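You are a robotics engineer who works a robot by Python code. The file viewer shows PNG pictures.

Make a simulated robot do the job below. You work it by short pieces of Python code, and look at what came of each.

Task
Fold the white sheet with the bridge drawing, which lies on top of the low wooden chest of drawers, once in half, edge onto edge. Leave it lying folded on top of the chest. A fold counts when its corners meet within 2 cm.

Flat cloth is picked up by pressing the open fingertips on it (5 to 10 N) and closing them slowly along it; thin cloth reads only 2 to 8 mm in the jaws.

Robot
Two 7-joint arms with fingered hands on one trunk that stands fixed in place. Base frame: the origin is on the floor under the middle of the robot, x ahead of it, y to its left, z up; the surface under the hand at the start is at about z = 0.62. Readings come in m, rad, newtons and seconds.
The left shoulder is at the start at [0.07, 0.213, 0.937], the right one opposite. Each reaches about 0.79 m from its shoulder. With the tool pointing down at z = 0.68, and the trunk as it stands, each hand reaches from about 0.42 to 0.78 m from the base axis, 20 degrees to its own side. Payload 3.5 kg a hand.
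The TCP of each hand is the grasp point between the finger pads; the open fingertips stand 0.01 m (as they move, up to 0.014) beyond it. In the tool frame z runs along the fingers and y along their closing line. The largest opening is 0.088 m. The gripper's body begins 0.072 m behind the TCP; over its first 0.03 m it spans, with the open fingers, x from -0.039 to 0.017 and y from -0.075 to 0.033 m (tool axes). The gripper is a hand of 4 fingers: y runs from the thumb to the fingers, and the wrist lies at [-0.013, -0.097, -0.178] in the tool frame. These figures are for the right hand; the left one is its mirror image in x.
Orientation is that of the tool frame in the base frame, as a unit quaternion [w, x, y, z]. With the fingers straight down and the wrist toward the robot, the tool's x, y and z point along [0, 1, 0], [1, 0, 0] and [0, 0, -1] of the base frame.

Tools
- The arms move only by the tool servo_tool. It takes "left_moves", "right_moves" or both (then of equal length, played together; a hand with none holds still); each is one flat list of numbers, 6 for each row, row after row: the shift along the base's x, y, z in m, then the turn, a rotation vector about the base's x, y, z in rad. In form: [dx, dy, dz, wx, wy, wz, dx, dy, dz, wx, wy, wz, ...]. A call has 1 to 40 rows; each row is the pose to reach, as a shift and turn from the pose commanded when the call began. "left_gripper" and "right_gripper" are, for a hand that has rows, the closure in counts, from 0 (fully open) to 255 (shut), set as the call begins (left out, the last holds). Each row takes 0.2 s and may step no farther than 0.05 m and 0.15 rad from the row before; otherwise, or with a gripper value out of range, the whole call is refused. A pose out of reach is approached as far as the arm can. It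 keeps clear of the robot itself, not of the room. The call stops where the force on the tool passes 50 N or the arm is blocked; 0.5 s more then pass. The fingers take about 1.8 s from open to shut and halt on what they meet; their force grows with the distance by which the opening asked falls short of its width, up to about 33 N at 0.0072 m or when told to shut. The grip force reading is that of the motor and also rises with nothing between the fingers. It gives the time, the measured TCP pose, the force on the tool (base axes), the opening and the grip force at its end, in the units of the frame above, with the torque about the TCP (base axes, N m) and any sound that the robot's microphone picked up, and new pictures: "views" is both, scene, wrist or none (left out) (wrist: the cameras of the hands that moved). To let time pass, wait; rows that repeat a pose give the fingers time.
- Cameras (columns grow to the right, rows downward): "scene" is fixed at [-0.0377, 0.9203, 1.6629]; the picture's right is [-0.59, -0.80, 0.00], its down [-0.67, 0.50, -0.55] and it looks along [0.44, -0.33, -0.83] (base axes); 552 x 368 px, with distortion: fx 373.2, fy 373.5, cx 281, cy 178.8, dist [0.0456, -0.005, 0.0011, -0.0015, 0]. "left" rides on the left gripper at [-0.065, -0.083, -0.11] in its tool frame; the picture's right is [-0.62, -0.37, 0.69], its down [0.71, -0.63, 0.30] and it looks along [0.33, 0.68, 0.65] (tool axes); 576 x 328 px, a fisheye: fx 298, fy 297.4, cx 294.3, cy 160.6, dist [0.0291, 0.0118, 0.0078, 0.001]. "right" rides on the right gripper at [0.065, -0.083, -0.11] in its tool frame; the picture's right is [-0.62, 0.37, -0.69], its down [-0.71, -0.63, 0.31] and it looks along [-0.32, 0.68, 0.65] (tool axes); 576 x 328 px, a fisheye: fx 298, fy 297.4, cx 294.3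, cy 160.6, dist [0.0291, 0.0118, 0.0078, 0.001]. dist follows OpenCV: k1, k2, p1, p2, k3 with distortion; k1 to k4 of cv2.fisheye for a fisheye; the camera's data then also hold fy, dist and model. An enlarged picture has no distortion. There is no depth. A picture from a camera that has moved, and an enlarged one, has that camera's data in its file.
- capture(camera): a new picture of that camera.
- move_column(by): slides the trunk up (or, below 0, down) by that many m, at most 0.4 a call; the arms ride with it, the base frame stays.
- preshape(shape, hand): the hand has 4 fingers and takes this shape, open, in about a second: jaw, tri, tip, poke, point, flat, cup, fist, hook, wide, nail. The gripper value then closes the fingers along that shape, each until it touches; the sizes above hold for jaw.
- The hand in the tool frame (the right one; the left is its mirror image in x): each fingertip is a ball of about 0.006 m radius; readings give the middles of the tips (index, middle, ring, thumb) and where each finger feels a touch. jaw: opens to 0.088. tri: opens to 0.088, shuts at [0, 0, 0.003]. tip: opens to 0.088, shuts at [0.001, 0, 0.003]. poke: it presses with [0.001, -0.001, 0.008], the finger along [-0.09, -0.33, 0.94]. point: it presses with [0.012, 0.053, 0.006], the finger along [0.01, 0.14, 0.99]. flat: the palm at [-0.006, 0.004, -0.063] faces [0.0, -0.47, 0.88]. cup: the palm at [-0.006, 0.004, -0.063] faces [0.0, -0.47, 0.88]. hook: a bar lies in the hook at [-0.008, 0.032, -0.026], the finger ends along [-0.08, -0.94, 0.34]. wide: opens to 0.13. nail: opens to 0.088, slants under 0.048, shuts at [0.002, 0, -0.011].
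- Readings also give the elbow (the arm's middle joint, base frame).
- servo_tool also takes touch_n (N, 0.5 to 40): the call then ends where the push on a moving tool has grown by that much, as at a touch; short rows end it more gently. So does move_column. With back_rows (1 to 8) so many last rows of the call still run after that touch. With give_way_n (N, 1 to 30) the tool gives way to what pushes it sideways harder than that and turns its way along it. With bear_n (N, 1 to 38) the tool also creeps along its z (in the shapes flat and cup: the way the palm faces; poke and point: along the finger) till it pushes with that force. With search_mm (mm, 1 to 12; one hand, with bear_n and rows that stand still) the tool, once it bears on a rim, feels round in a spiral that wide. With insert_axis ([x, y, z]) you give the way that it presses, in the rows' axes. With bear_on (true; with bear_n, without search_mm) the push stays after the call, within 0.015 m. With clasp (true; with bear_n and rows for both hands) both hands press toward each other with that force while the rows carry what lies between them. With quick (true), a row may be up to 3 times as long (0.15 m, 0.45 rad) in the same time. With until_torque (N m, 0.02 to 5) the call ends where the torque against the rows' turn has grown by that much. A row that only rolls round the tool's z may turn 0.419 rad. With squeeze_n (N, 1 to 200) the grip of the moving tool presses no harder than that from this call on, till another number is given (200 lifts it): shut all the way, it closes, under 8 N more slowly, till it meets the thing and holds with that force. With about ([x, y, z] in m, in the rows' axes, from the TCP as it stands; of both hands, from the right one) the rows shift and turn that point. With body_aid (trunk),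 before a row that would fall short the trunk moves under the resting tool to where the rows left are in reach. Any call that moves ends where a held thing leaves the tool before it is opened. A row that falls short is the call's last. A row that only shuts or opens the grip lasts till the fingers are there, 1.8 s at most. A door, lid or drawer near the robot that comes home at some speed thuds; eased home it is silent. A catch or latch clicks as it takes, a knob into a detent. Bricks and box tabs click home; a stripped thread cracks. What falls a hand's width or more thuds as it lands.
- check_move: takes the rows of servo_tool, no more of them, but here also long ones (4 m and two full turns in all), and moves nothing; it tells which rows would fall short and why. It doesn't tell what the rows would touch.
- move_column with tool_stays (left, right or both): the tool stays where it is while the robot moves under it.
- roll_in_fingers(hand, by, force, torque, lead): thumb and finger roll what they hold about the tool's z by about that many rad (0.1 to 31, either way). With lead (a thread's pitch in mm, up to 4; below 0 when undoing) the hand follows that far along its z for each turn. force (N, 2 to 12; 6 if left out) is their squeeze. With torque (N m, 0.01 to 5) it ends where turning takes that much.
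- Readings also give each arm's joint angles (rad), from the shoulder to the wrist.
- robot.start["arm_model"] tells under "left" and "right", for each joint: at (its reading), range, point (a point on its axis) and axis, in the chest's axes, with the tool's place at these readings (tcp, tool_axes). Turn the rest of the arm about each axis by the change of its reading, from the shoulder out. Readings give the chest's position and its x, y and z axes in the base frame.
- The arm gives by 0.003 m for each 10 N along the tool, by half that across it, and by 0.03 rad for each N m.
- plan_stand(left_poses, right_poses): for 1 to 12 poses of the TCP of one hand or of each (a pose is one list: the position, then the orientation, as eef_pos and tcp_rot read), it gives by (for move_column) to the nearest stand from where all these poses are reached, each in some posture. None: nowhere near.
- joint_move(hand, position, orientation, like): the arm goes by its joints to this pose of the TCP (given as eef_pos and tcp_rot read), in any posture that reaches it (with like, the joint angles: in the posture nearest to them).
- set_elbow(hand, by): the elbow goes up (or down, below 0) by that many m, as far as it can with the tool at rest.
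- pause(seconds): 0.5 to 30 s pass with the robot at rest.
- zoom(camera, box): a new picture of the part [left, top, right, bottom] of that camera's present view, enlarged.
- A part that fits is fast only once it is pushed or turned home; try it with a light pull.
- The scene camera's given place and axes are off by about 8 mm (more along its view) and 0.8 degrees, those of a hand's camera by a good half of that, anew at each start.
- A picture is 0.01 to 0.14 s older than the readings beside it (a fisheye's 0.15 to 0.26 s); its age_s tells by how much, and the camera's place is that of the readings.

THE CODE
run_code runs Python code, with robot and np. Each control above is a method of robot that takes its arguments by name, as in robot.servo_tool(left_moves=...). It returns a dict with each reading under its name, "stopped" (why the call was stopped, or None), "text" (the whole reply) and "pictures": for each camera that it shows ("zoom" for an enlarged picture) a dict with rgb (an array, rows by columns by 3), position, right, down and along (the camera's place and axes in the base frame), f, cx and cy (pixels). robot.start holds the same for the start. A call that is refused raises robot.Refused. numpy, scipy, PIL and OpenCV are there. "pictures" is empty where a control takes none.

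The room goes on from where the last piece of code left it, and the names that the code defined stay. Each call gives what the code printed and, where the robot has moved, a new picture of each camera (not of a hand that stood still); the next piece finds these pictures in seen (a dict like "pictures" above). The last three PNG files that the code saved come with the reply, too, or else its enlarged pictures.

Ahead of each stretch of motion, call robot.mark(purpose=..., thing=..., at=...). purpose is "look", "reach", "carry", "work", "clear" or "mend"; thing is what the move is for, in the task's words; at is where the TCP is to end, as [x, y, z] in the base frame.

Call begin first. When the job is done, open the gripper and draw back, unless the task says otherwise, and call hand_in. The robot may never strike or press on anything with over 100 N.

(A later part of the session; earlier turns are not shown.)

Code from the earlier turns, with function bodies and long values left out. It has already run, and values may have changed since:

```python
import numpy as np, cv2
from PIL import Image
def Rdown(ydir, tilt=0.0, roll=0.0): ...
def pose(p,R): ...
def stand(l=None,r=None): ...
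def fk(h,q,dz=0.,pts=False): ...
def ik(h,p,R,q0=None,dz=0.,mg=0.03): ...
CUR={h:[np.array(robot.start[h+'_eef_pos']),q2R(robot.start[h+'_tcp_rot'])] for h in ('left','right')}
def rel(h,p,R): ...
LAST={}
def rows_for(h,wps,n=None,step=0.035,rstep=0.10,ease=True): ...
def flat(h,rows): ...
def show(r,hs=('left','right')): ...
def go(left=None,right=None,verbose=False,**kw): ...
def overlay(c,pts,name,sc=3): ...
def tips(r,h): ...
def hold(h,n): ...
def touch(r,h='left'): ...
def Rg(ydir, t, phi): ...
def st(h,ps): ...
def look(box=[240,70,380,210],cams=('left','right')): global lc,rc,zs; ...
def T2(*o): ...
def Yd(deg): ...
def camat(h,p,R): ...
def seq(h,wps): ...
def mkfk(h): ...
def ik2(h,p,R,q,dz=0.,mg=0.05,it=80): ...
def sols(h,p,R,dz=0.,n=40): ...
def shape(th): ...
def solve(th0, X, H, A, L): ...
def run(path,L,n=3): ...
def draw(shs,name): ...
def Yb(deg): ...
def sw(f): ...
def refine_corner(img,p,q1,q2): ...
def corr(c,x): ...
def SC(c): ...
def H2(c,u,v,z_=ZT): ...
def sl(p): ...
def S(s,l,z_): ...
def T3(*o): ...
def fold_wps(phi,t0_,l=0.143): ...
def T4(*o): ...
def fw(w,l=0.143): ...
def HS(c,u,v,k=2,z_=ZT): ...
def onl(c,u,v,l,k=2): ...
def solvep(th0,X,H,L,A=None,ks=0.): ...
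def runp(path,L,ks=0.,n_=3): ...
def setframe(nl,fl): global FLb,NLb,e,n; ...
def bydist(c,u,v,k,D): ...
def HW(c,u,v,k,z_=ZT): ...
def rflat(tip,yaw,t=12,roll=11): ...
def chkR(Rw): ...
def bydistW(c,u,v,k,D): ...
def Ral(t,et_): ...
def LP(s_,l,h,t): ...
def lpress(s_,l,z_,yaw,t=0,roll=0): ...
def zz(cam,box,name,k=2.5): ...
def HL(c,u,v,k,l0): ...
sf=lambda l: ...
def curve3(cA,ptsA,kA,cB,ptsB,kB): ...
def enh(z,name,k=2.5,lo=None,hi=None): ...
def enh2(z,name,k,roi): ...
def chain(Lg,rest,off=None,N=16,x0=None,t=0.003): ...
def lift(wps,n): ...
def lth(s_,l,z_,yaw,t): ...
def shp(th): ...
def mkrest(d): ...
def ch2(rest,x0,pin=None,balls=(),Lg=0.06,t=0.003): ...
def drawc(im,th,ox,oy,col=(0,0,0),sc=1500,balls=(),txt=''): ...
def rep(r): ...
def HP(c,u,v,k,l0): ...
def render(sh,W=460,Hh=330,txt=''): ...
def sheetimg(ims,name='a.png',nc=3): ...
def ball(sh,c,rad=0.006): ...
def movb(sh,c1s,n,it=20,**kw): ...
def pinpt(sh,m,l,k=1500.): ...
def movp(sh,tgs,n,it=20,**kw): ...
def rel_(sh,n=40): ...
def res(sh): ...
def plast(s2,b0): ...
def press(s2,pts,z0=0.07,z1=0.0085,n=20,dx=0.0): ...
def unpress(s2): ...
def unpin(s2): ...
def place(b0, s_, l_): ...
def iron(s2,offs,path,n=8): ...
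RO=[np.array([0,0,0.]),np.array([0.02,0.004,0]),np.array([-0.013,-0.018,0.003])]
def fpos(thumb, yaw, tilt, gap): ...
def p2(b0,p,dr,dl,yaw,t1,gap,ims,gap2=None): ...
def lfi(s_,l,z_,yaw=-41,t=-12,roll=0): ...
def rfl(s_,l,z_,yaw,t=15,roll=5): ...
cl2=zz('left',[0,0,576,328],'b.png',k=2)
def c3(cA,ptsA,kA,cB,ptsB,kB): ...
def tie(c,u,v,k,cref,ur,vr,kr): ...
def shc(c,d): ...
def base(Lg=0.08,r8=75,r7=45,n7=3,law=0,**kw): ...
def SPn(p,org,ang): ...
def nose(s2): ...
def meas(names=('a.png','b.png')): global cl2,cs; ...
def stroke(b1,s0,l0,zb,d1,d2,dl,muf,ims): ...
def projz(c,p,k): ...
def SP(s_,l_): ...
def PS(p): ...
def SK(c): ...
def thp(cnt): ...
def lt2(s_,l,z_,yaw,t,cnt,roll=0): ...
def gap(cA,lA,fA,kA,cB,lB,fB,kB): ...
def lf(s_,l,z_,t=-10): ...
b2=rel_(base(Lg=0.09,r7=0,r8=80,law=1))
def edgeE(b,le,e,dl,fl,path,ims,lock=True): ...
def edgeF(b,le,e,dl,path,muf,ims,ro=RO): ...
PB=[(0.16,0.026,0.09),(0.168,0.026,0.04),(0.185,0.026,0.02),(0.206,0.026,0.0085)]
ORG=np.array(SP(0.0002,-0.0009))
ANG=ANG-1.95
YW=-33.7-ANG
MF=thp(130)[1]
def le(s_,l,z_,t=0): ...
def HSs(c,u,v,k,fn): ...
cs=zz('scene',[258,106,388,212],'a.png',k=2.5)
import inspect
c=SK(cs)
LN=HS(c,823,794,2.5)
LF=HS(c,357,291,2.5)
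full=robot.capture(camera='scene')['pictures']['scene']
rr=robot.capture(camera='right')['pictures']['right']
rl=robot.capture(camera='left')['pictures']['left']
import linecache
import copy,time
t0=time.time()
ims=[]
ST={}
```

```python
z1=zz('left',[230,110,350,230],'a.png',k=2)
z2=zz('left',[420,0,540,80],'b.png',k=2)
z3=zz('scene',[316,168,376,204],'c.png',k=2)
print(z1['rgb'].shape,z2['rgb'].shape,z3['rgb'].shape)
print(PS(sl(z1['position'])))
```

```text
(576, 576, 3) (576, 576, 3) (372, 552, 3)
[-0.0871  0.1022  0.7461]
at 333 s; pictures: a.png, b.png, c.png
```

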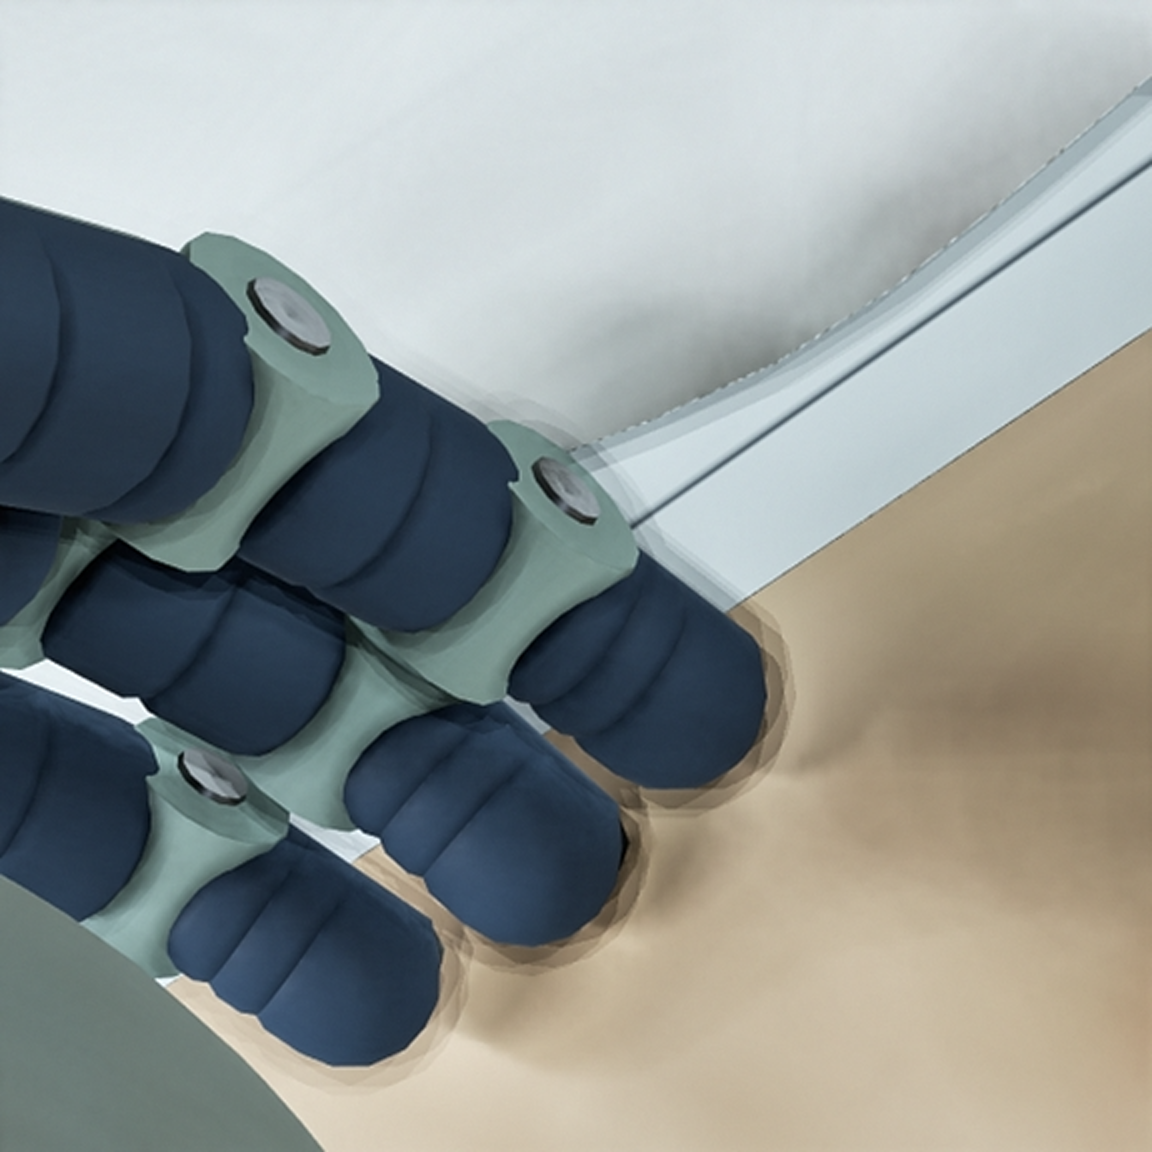

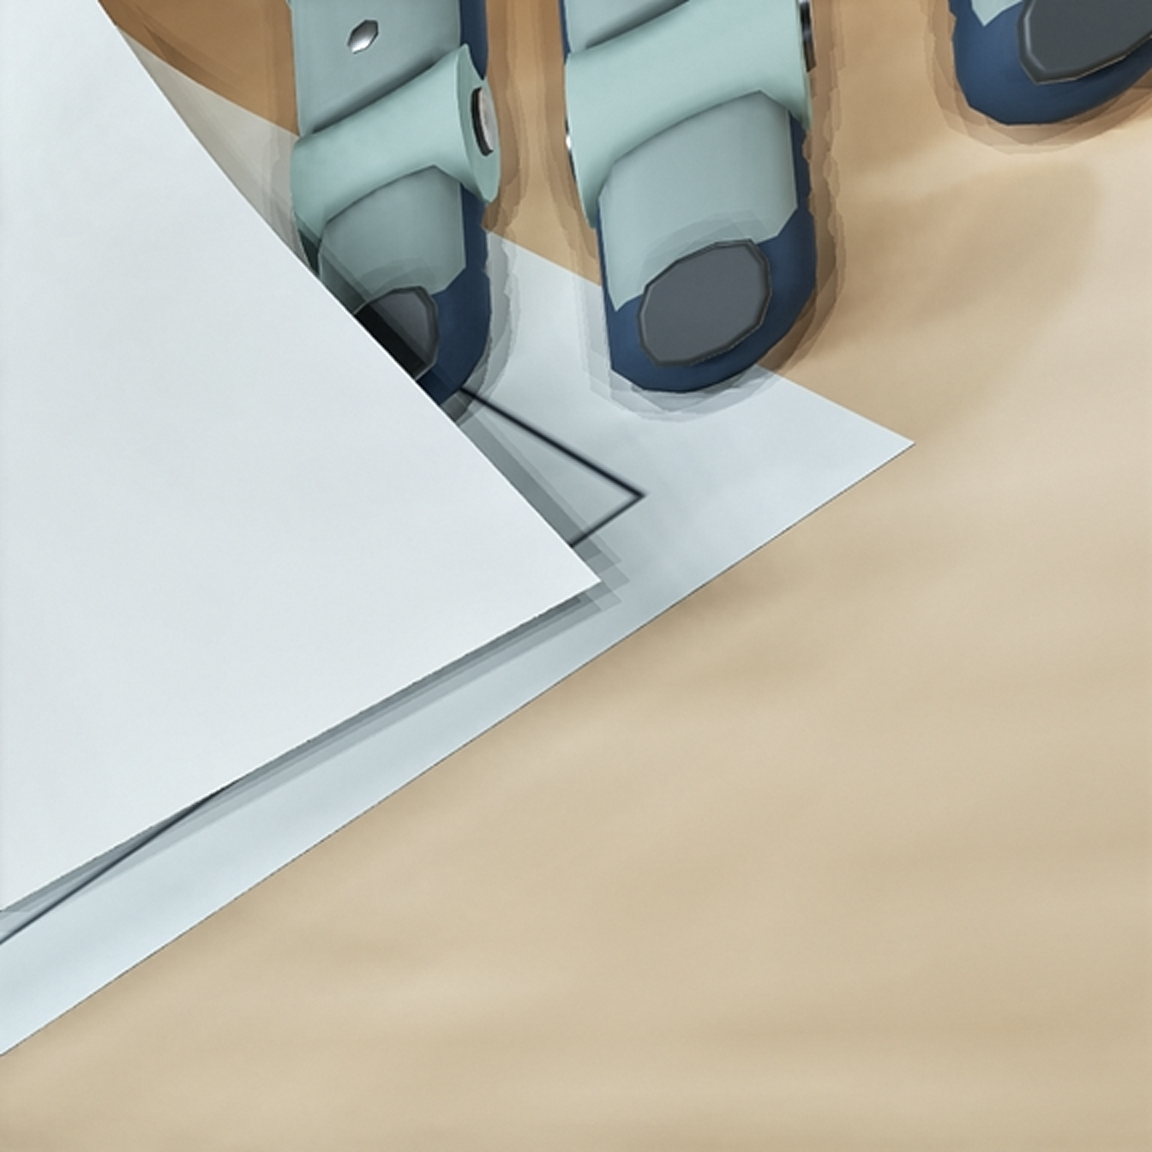

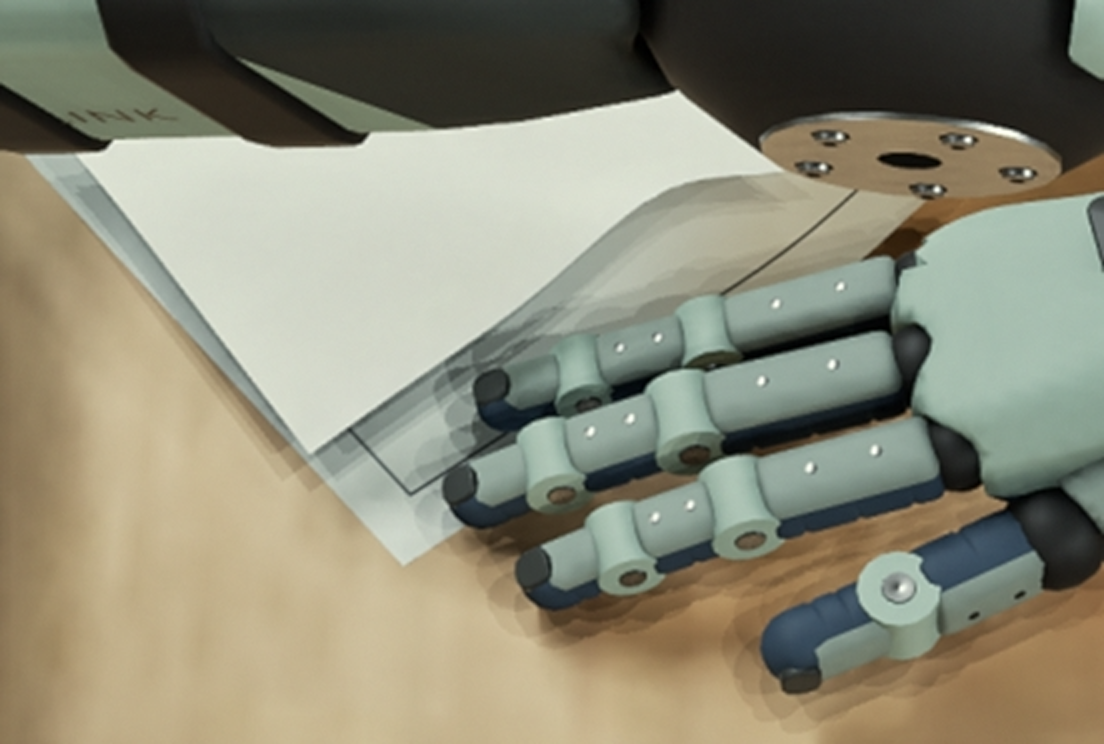

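```python
print('tip',HP(z1,682,705,2,0.1525),'DIP',HP(z1,566,490,2,0.145),'PIP',HP(z1,288,316,2,0.1445))
for l0 in (0.15,0.155,0.16): print('flap edge at finger',l0,HP(z1,570,450,2,l0))
print('lower edge',PS(HS(z1,725,610,2)),PS(HS(z1,1150,328,2)),'frame',PS(HS(z1,632,527,2)))
# flap near edge and open edge by two views
c3=SK(z3);d=tie(z2,915,443,2,c3,403,566,2);print(d)
Z2=shc(z2,d);CL=shc(cl2,d);RL=shc(rl,d)
print('corner',PS(T4((c3,313,455,2),(Z2,601,581,2))[0]))
def curve3(cA,ptsA,kA,cB,ptsB,kB):
    out=[];B=np.array(ptsB,float);tt=np.linspace(0,len(B)-1,400);Bi=np.c_[np.interp(tt,range(len(B)),B[:,0]),np.interp(tt,range(len(B)),B[:,1])]
    for a in ptsA:
        rs=[T4((cA,*a,kA),(cB,*b,kB)) for b in Bi];i=int(np.argmin([r[1][0] for r in rs]));out.append((PS(rs[i][0]),rs[i][1][0],i))
    return out
for o in curve3(c3,[(313,455),(400,394),(480,337),(560,272),(640,205),(680,185)],2,CL,[(789,271),(737,210),(690,162),(635,95),(587,22),(552,0)],2): print('near edge',o)
for o in curve3(c3,[(313,455),(240,372),(160,265),(80,158)],2,CL,[(789,271),(720,307),(650,345),(570,392),(490,440),(440,478),(380,523),(320,555)],2): print('open edge',o)
```

```text
tip [0.0163 0.1525 0.6285] DIP [0.0185 0.145  0.6454] PIP [0.0197 0.1445 0.6664]
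flap edge at finger 0.15 [0.0372 0.15   0.6298]
flap edge at finger 0.155 [0.0502 0.155  0.6176]
flap edge at finger 0.16 [0.0632 0.16   0.6054]
lower edge [0.0287 0.1511 0.618 ] [0.0207 0.1187 0.618 ] frame [0.0401 0.1537 0.618 ]
[ 0.0014 -0.0071 -0.    ]
corner [0.002  0.0277 0.6298]
near edge (array([0.0022, 0.0278, 0.6295]), 0.0, 1)
near edge (array([0.0192, 0.0222, 0.6351]), 0.0, 81)
near edge (array([0.0354, 0.0173, 0.6397]), 0.0, 160)
near edge (array([0.0511, 0.0126, 0.6473]), 0.0, 224)
near edge (array([0.066 , 0.0076, 0.6565]), 0.0, 288)
near edge (array([0.0731, 0.0044, 0.6581]), 0.0, 308)
open edge (array([0.0024, 0.0279, 0.6292]), 0.0, 1)
open edge (array([0.0036, 0.0458, 0.6364]), 0.0, 72)
open edge (array([0.011 , 0.0695, 0.6388]), 0.0, 162)
open edge (array([0.0203, 0.0946, 0.6382]), 0.0, 242)
at 333 s; pictures: none, as the robot has not moved
```

```python
def nearF(b,e_,path,muf,ims=None,ro=RO,lm=0.035,dl=-0.012,stop='balls',tag=''):
    s2=copy.deepcopy(b);s2.mu=0.1;s2.muf=muf
    s2.fix=[s2.ix(1,1),s2.ix(2,2),s2.ix(1,3)];s2.Xf=s2.X.copy()
    s2.pins=[pinpt(s2,0.2099,lm)];p0=s2.pins[0][2].copy()
    movp(s2,[[e_,p0[1]+dl,0.006]],12);s2.settle(6,prox=0.005)
    if ims is not None: ims.append(render(s2,txt=f'{tag} e{e_} mu{muf}\n'+res(s2)))
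    st=[]
    if stop=='balls':
        pe=s2.pins[0][2].copy();s2.pins=[]
        st=[np.array([e_-0.0085,pe[1]+dy,z_]) for dy in(-0.014,0,0.014) for z_ in (0.004,0.014,0.024)]
    mk=lambda p:[ball(s2,np.array(p)+o,0.007) for o in ro]+[ball(s2,c_,0.0075) for c_ in st]
    s2.balls=mk(path[0]);s2.fc=[];s2.dball=[np.zeros(3)]*len(s2.balls);s2.settle(3)
    for p in path[1:]: movb(s2,[np.array(p)+o for o in ro]+st,8)
    s2.settle(3);mid=res(s2)+str(nose(s2))
    if ims is not None: ims.append(render(s2,txt=mid))
    movb(s2,[np.array(path[-1])+o+[0,0,0.07] for o in ro]+st,10);s2.balls=[];s2.fc=[]
    s2.fix=list(b.fix);s2.Xf=b.Xf.copy();unpin(s2)
    if ims is not None: ims.append(render(s2,txt=res(s2)))
    print(tag,(e_,muf),'| pressed',mid,'| free',res(s2),'|',plast(s2,b),round(time.time()-t0));return s2
print(PB)
t0=time.time();ims=[]
PBm=[(0.16,0.026,0.09),(0.168,0.026,0.04),(0.185,0.026,0.02),(0.206,0.026,0.009)]
for e_ in (0.045,0.06):
    for muf in (0.3,0.8): nearF(b2,e_,PBm,muf,ims)
sheetimg(ims)
```

```text
[(0.16, 0.026, 0.09), (0.168, 0.026, 0.04), (0.185, 0.026, 0.02), (0.206, 0.026, 0.0085)]
 (0.045, 0.3) | pressed near [43  5  2] far [26  0 49][210   1   0] | free near [-6 19  2] far [19 18  3] |  12
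 (0.045, 0.8) | pressed near [52 -4  2] far [ 44 -22 101][210   3   1] | free near [11  6  2] far [17  5  6] | (9,0)-(9,1):85 (9,1)-(9,2):79 (9,2)-(9,3):50 (9,3)-(9,4):27 25
 (0.06, 0.3) | pressed near [56  6  2] far [29 -2 54][210   1   0] | free near [-6 19  2] far [19 18  3] |  40
 (0.06, 0.8) | pressed near [57  7  2] far [ 61 -19 117][211   3   0] | free near [8 7 2] far [17  7  5] | (9,0)-(9,1):75 (9,1)-(9,2):69 (9,2)-(9,3):43 (9,3)-(9,4):21 52
at 333 s; pictures: a.png
```

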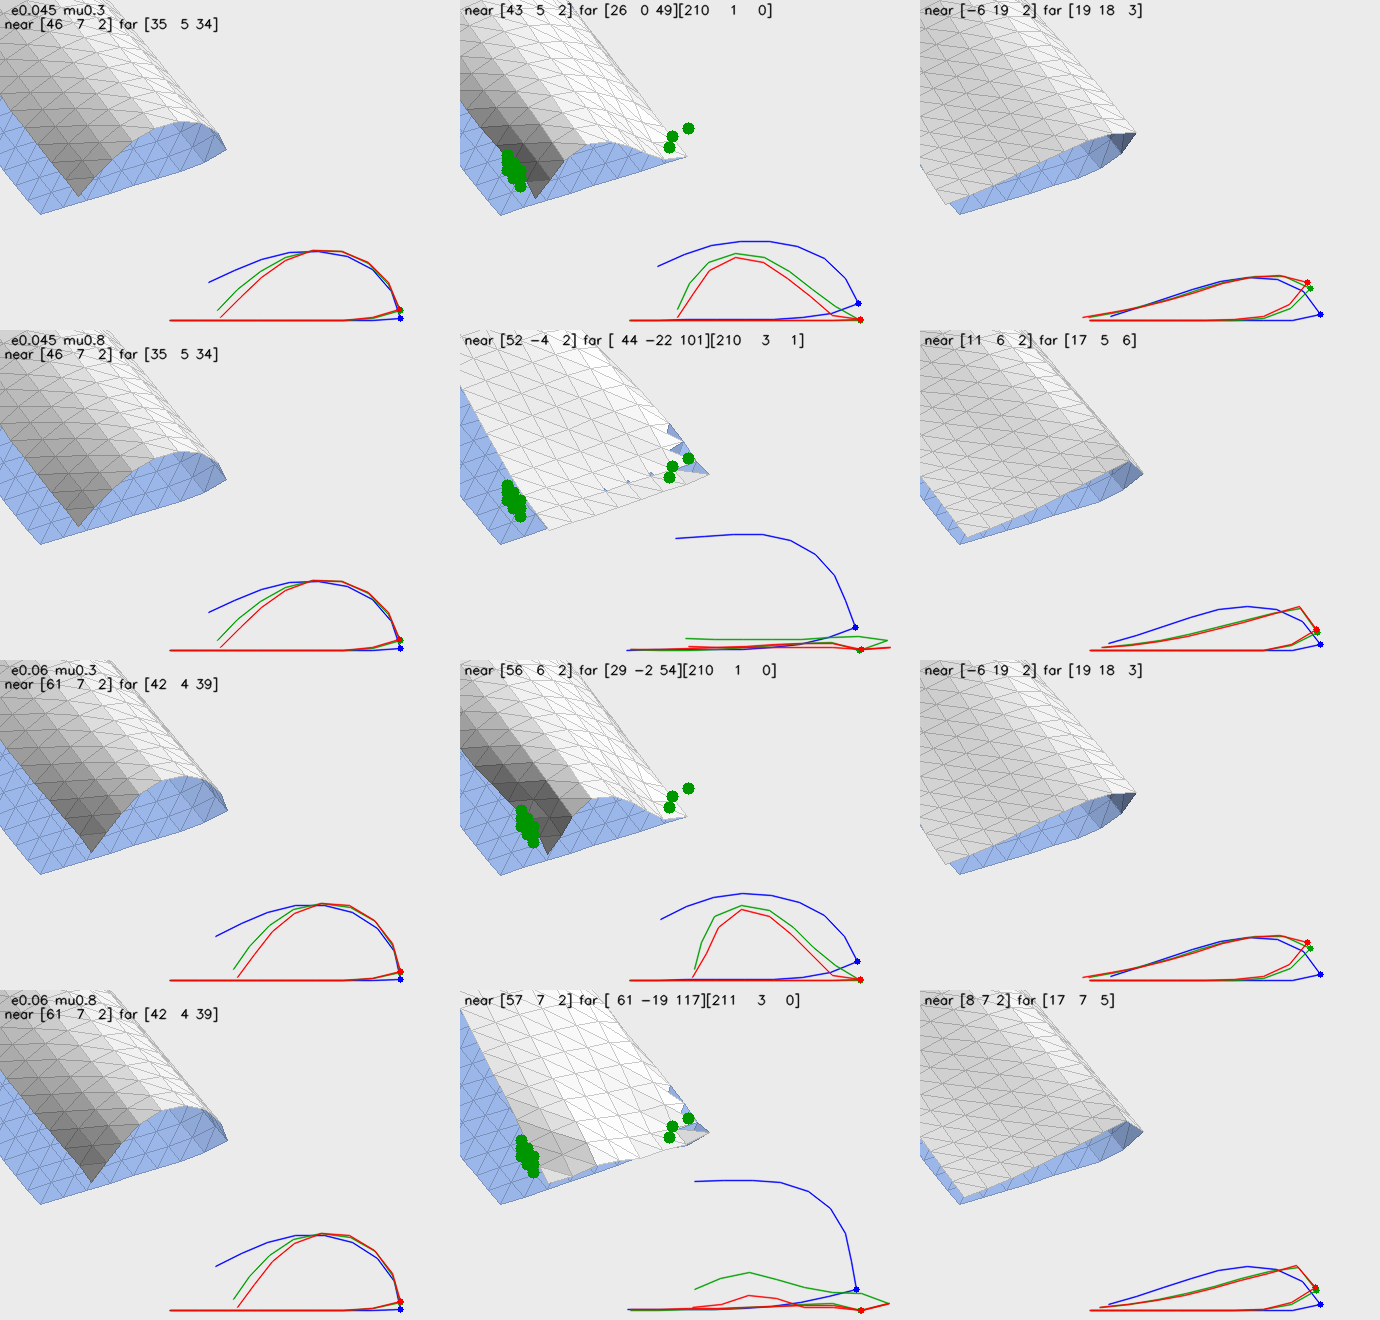

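```python
t0=time.time();ims=[]
PC=[(0.125,0.026,0.09),(0.14,0.026,0.035),(0.17,0.026,0.018),(0.206,0.026,0.009)]
PD=[(0.14,0.026,0.09),(0.155,0.026,0.035),(0.18,0.026,0.018),(0.206,0.026,0.009)]
for tag,pp in (('C',PC),('D',PD)):
    for muf in (0.3,0.8): nearF(b2,0.05,pp,muf,ims,tag=tag)
sheetimg(ims)
```

```text
C (0.05, 0.3) | pressed near [101   4   2] far [ 99 -27 124][207   3   0] | free near [19  5  2] far [22  5  4] | (9,0)-(9,1):22 (10,0)-(10,1):74 (10,1)-(10,2):68 (10,2)-(10,3):63 (10,3)-(10,4):42 (10,4)-(10,5):22 20
C (0.05, 0.8) | pressed near [100   3   2] far [ 96 -26 118][206   3   0] | free near [19  5  2] far [22  5  4] | (9,0)-(9,1):22 (10,0)-(10,1):76 (10,1)-(10,2):70 (10,2)-(10,3):63 (10,3)-(10,4):42 (10,4)-(10,5):23 35
D (0.05, 0.3) | pressed near [52 -4  2] far [ 43 -23 100][210   3   0] | free near [11  6  2] far [17  6  6] | (9,0)-(9,1):85 (9,1)-(9,2):79 (9,2)-(9,3):49 (9,3)-(9,4):26 52
D (0.05, 0.8) | pressed near [100   0   1] far [ 88 -24  99][205   2   0] | free near [28  0  2] far [23  0  8] | (9,0)-(9,1):50 (9,1)-(9,2):36 (9,2)-(9,3):23 (9,3)-(9,4):12 (10,0)-(10,1):79 (10,1)-(10,2):78 (10,2)-(10,3):64 (10,3)-(10,4):54 (10,4)-(10,5):30 (10,5)-(10,6):12 74
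at 333 s; pictures: a.png
```

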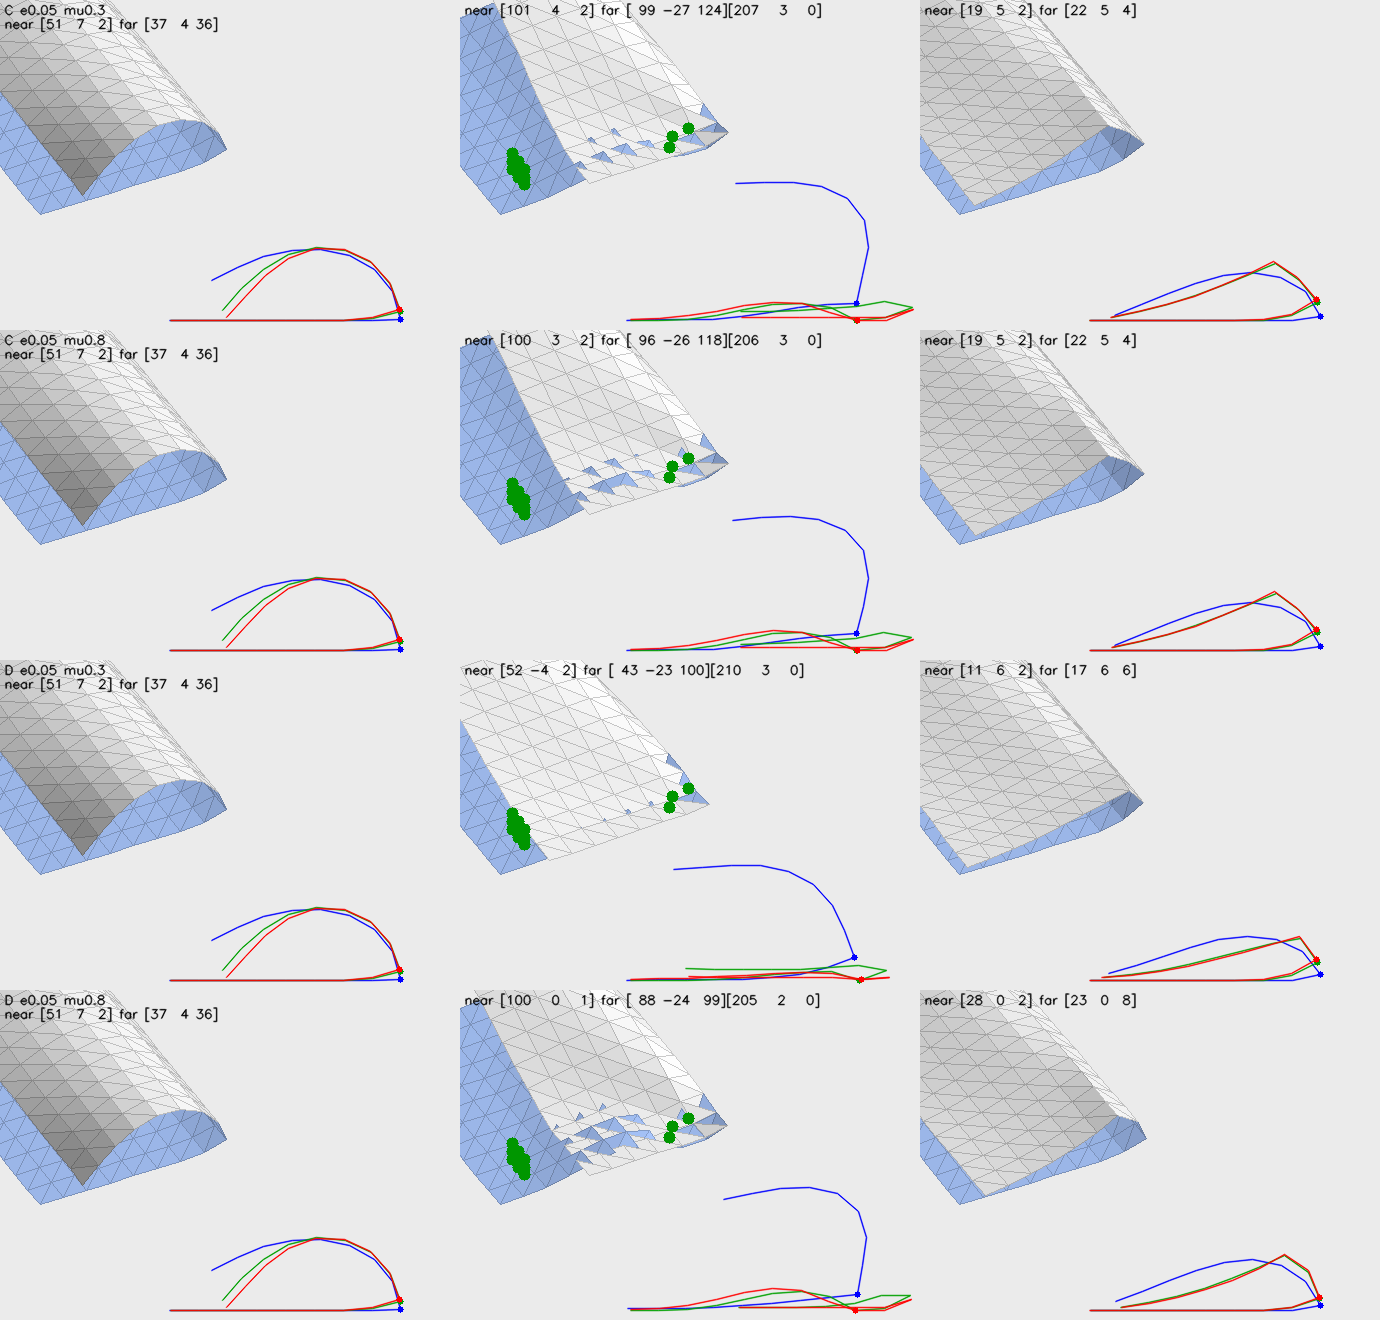

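```python
OLDF=(ORG.copy(),ANG,YW)
ORG=np.array([0.0447,0.0077]);ANG=13.5;YW=-33.7-ANG
print('now',[PS(sl(t)) for t in tips(LAST,'left')],[PS(sl(t)) for t in tips(LAST,'right')])
Rc=CUR['left'][1];print('cmd tip',PS(sl(CUR['left'][0]+Rc.apply(MF))))
def lq(s_,l,z_,t=-4,yaw=-33.65): return lfi(s_,l,z_,yaw=yaw,t=t,roll=-5)
wA=[lq(-0.030,0.13,0.634),lq(-0.036,0.08,0.635),lq(-0.034,0.049,0.635)]
wB=[lq(0.0,0.049,0.634),lq(0.045,0.049,0.632)]
print(robot.check_move(left_moves=seq('left',wA+wB))['text'].split('\nleft finger')[0][:900])
TL=np.array(LAST['left_fingertips'])
for w in (wA[-1],wB[-1]): print([PS(sl(w[0]+w[1].apply(t))) for t in TL])
```

```text
now [array([-0.0126,  0.1484,  0.6275]), array([-0.015,  0.162,  0.628]), array([-0.0171,  0.1759,  0.6282]), array([-0.0685,  0.1404,  0.6276])] [array([ 0.0103, -0.0216,  0.6284]), array([0.013 , 0.0012, 0.6265]), array([0.0293, 0.0108, 0.6265]), array([ 0.0303, -0.0605,  0.6406])]
cmd tip [-0.0156  0.1657  0.6305]
every row is in reach
[array([-0.0322,  0.0354,  0.6358]), array([-0.0346,  0.049 ,  0.6361]), array([-0.0366,  0.0628,  0.6361]), array([-0.088 ,  0.0274,  0.6402])]
[array([0.0468, 0.0354, 0.6328]), array([0.0444, 0.049 , 0.6331]), array([0.0424, 0.0628, 0.6331]), array([-0.009 ,  0.0274,  0.6372])]
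at 333 s; pictures: scene
```

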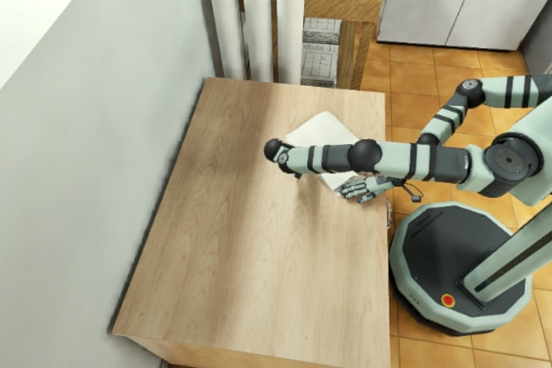

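```python
robot.mark(purpose='mend',thing='white sheet with the bridge drawing',at=[float(x) for x in wA[-1][0]])
r=go(left=rows_for('left',wA,n=7));rep(r)
cs=zz('scene',[258,106,388,212],'a.png',k=2.5);cl2=zz('left',[150,0,576,328],'b.png',k=2)
```

```text
t 334.5 stopped: None
left ab [-0.019   0.1238  0.6361] F [0.5, -0.6, 0.4] w 0.0429 g 0.1 q [2.159, 0.756, -0.476, 1.372, -0.777, -0.906, -1.663]
None L [array([-0.0307,  0.0353,  0.6313]), array([-0.033 ,  0.0489,  0.6318]), array([-0.0349,  0.0628,  0.6319]), array([-0.0866,  0.0278,  0.635 ])] R [array([0.013 , 0.0005, 0.6256]), array([0.0295, 0.012 , 0.626 ])]
['left_ft_force: [0.5, -0.6, 0.4]', 'right_ft_force: [1.0, 0.5, 7.1]', 'right_still pressing with: 7']
at 335 s; pictures: scene, left, a.png, b.png
```

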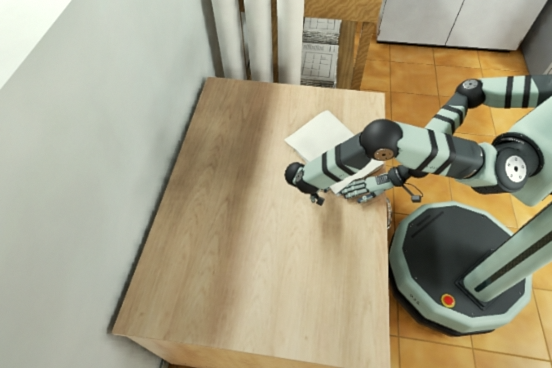

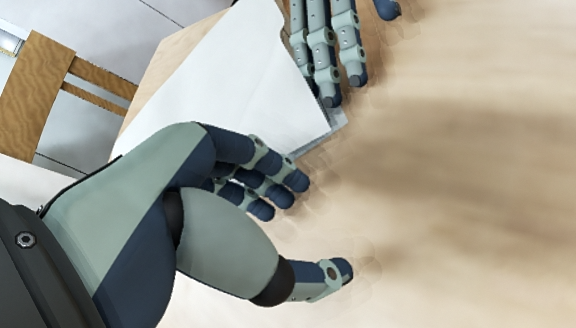

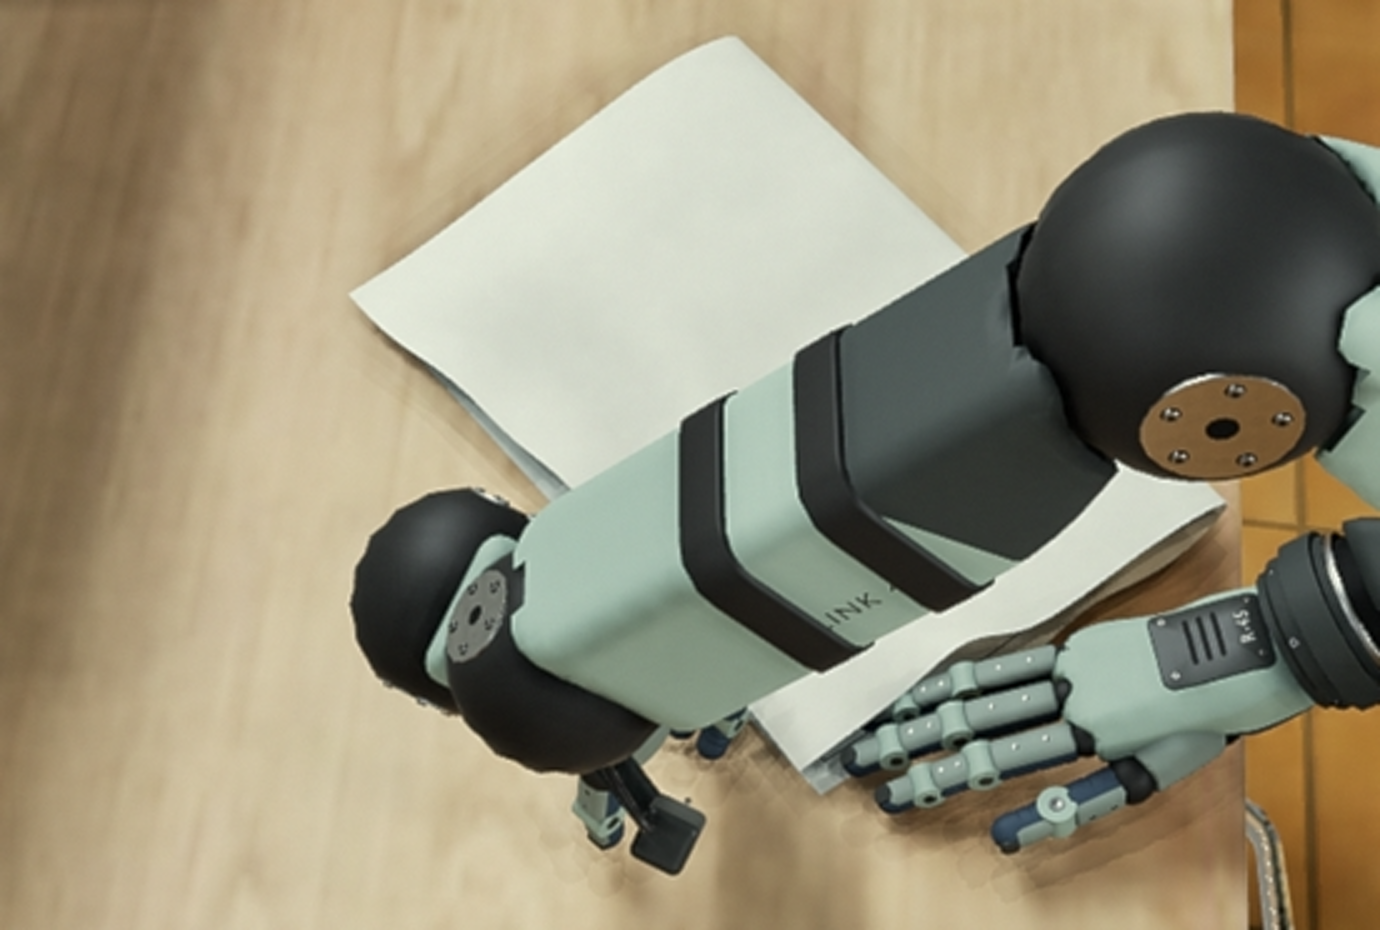

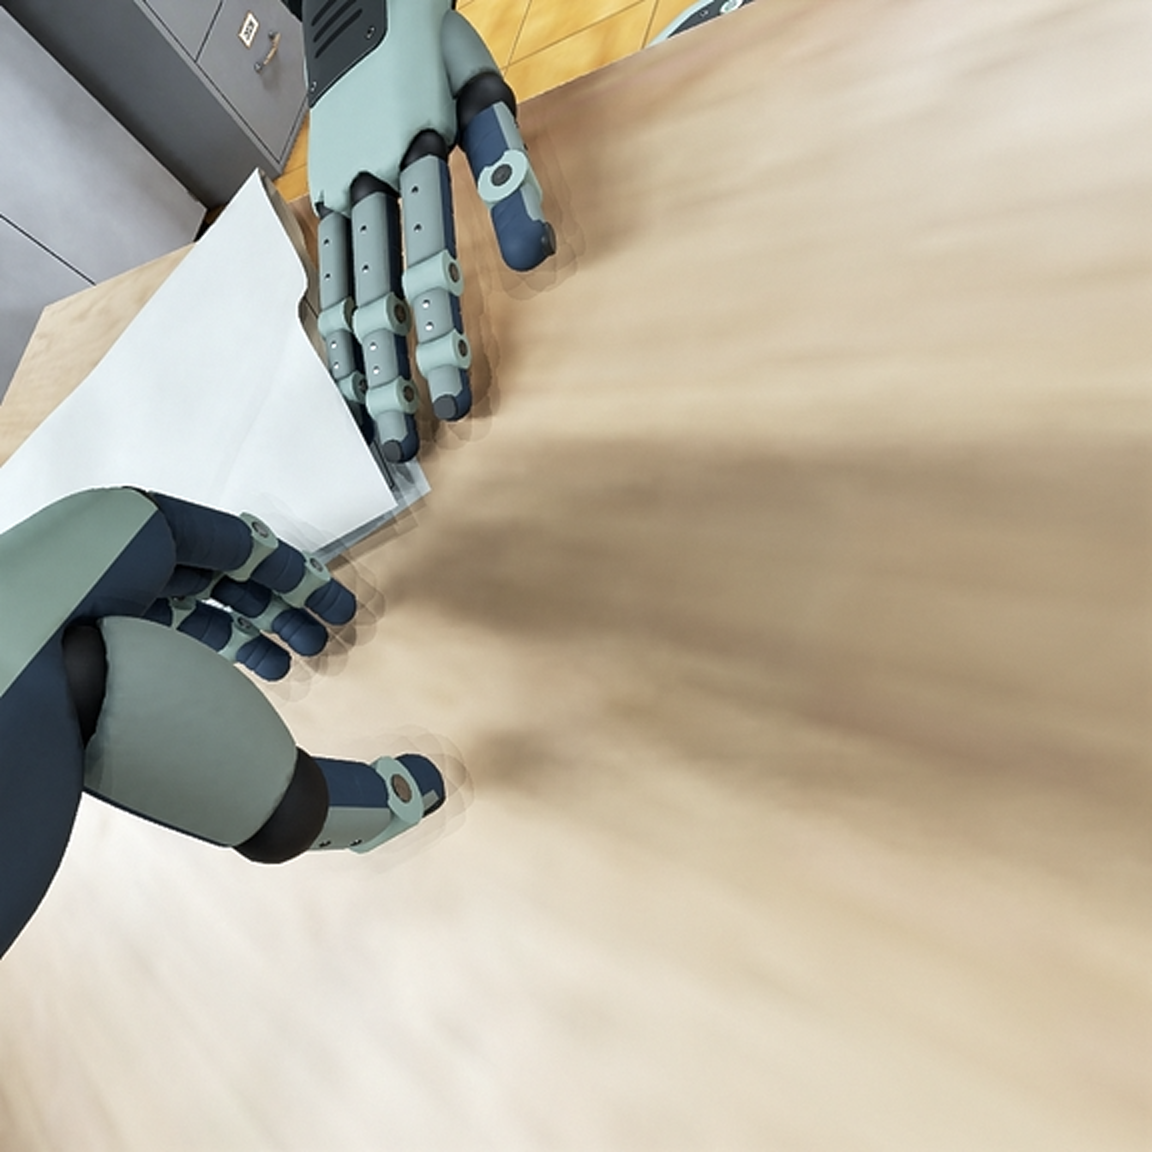

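```python
z3=zz('scene',[322,180,346,204],'a.png',k=2)
z4=zz('scene',[274,124,310,154],'b.png',k=2)
z2=zz('left',[270,70,390,190],'c.png',k=2)
print(z3['rgb'].shape,z4['rgb'].shape,z2['rgb'].shape)
```

```text
(372, 552, 3) (372, 552, 3) (576, 576, 3)
at 335 s; pictures: a.png, b.png, c.png
```

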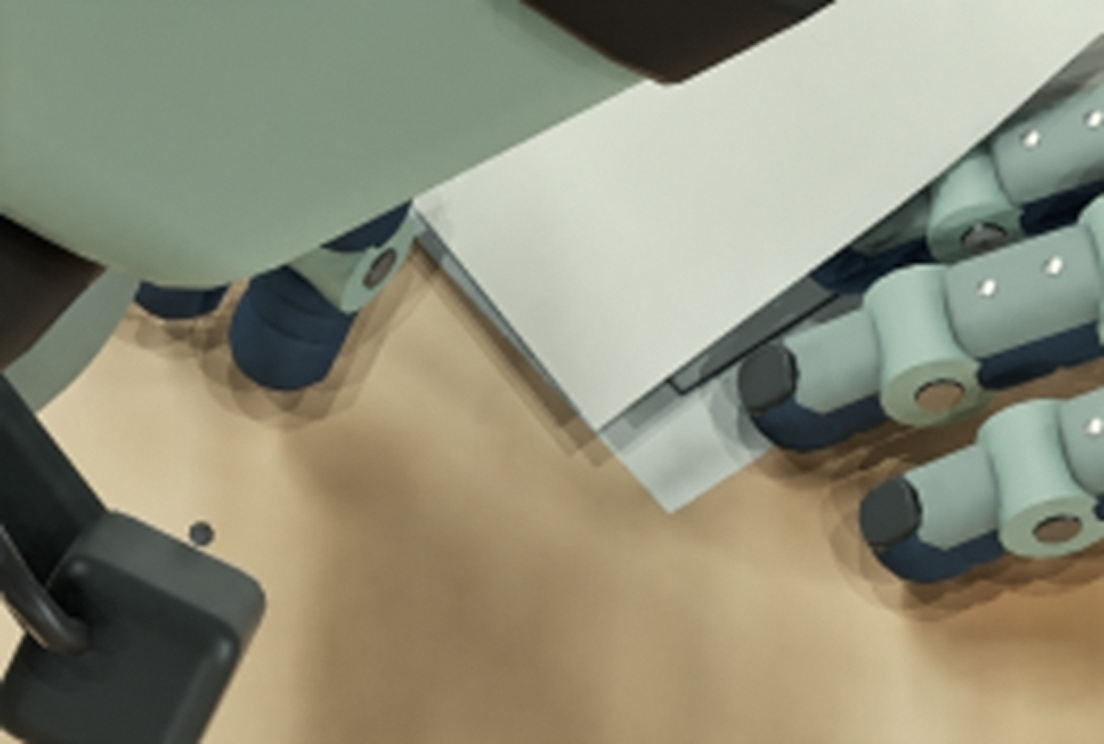

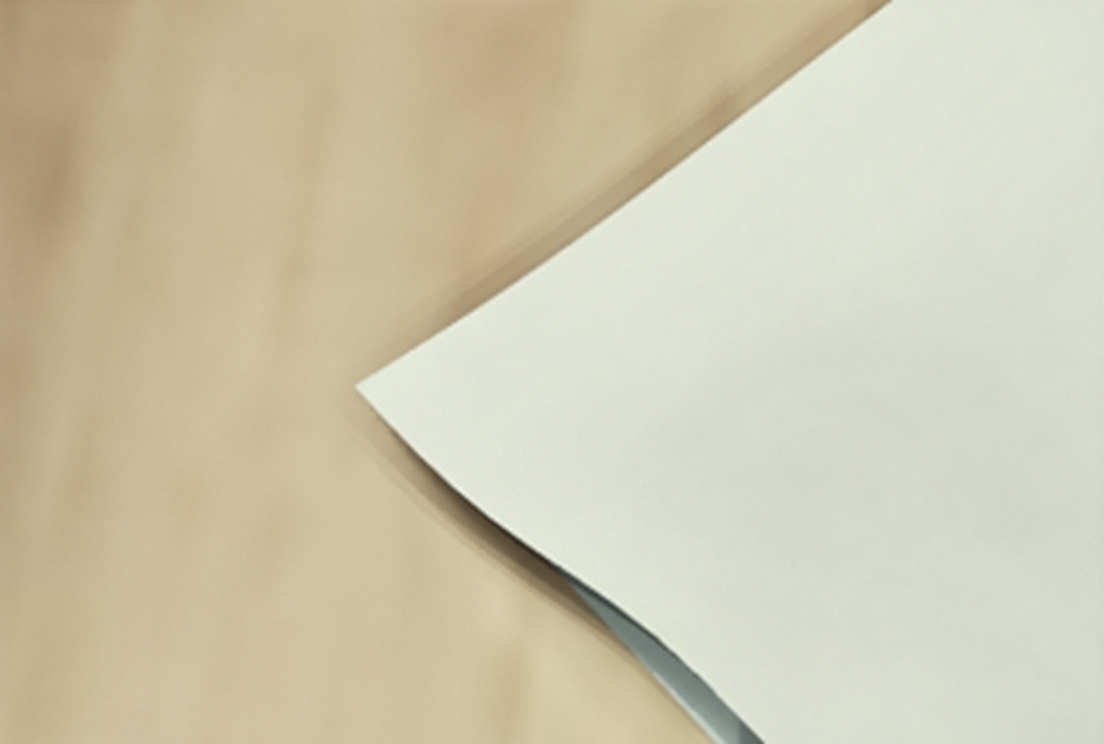

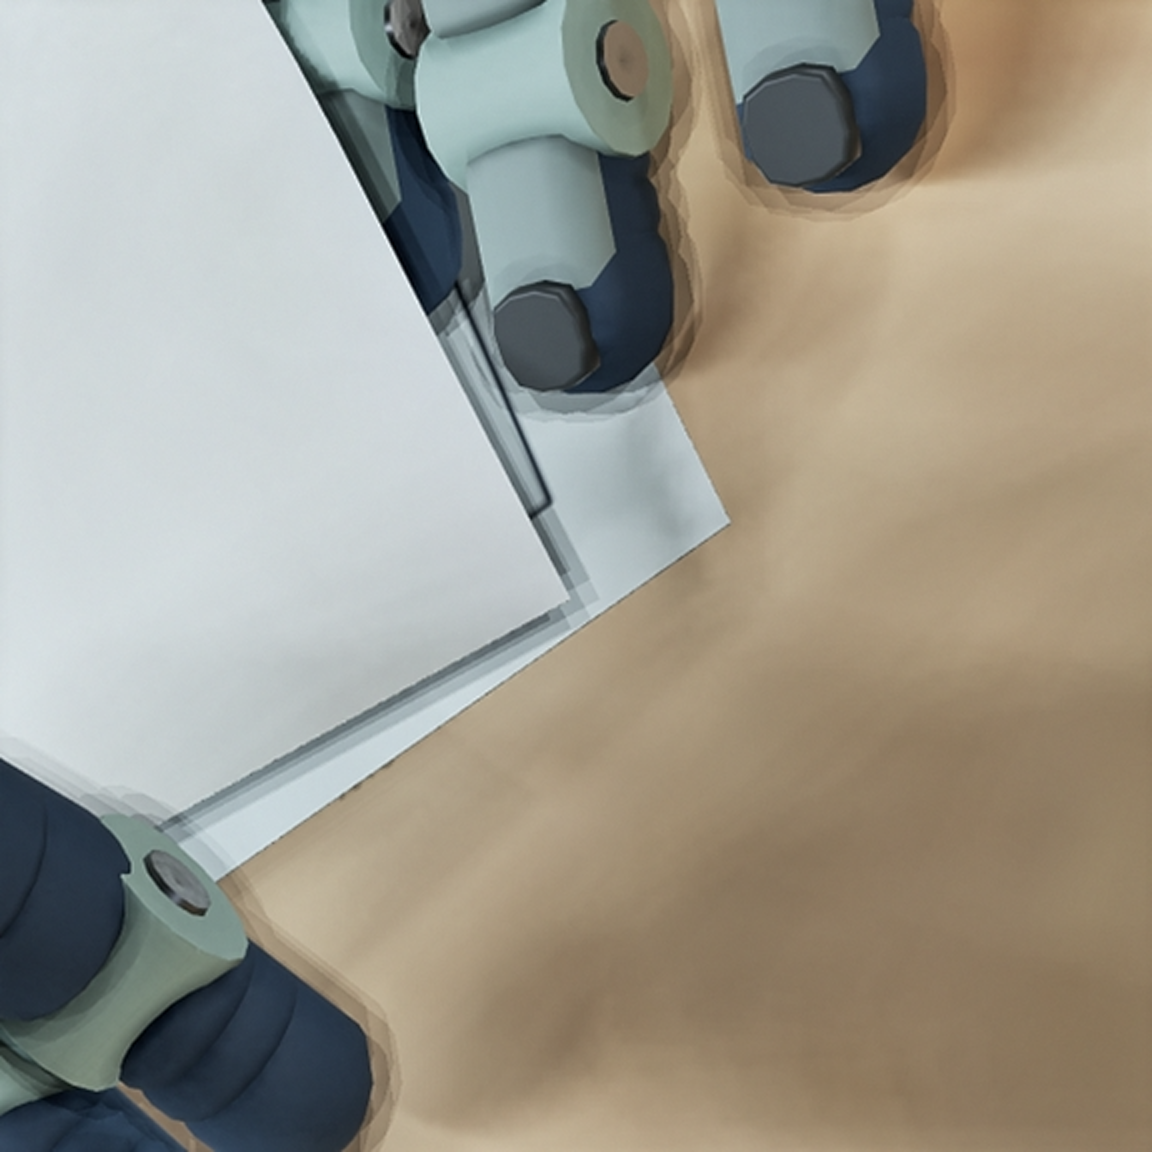

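```python
c3=SK(z3);c4=SK(z4)
gap(c3,(673,513),(596,431),2,z2,(730,523),(569,599),2)
for zz_ in (0.618,0.625,0.632): print('flap far',zz_,PS(HS(c4,356,386,2,zz_)))
print('lower open edge',PS(HS(c4,712,742,2)),PS(HS(c4,570,582,2)))
c=SK(cs);d=tie(cl2,431,489,2,c,823,794,2.5);CL=shc(cl2,d)
print('fold near',[ (PS(p),er) for p,er in [T4((c,1224,504,2.5),(CL,259,169,2))]])
for o in curve3(c,[(806,773),(850,735),(900,695),(950,655),(975,637),(1030,628),(1090,590),(1130,550),(1180,522)],2.5,CL,[(397,506),(350,410),(320,352),(298,312),(305,285),(295,250),(275,205),(259,169)],2): print('near edge',o)
```

```text
lower [-0.0007 -0.0003  0.618 ] flap [-0.0048  0.0088  0.6264] offset [-0.0041  0.0091  0.0084] 3D 0.013 xy 0.01 [0.0001, 0.0001] tie [ 0.0016 -0.0084 -0.    ]
flap far 0.618 [-0.0036  0.296   0.618 ]
flap far 0.625 [-0.0071  0.2913  0.625 ]
flap far 0.632 [-0.0105  0.2866  0.632 ]
lower open edge [-0.0006  0.2138  0.618 ] [0.0002 0.2487 0.618 ]
fold near [(array([ 0.1944, -0.001 ,  0.6462]), [0.0002, 0.0002])]
near edge (array([-0.0002,  0.0105,  0.6206]), 0.0009, 0)
near edge (array([0.0205, 0.0104, 0.6266]), 0.0, 32)
near edge (array([0.0369, 0.0053, 0.6458]), 0.0, 87)
near edge (array([0.0572, 0.0033, 0.657 ]), 0.0, 162)
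near edge (array([0.0749, 0.0072, 0.6484]), 0.0003, 168)
near edge (array([0.1647, 0.0457, 0.5307]), 0.0, 65)
near edge (array([0.2141, 0.0557, 0.5052]), 0.0, 80)
near edge (array([0.2116, 0.0421, 0.5525]), 0.0, 139)
near edge (array([0.2647, 0.0563, 0.5135]), 0.0, 131)
at 335 s; pictures: none, as the robot has not moved
```

```python
old=(z3,z4,z2,cs)
r=robot.pause(seconds=6);LAST.update(r);rep(r)
z4=zz('scene',[274,124,310,154],'b.png',k=2)
z2=zz('left',[270,70,390,190],'c.png',k=2)
cs=zz('scene',[258,106,388,212],'a.png',k=2.5)
```

```text
None L [array([-0.0307,  0.0356,  0.6315]), array([-0.033 ,  0.0492,  0.6319]), array([-0.0349,  0.0631,  0.6321]), array([-0.0866,  0.0281,  0.6352])] R [array([ 0.0124, -0.0017,  0.6251]), array([0.0297, 0.0106, 0.6268])]
['left_ft_force: [-0.5, 0.0, 0.0]', 'left_mean force: [0.11, 0.07, -0.04]', 'right_ft_force: [-0.4, -0.4, 7.7]', 'right_mean force: [1.3, 0.93, 7.38]', 'right_still pressing with: 7']
at 341 s; pictures: scene, b.png, c.png, a.png
```

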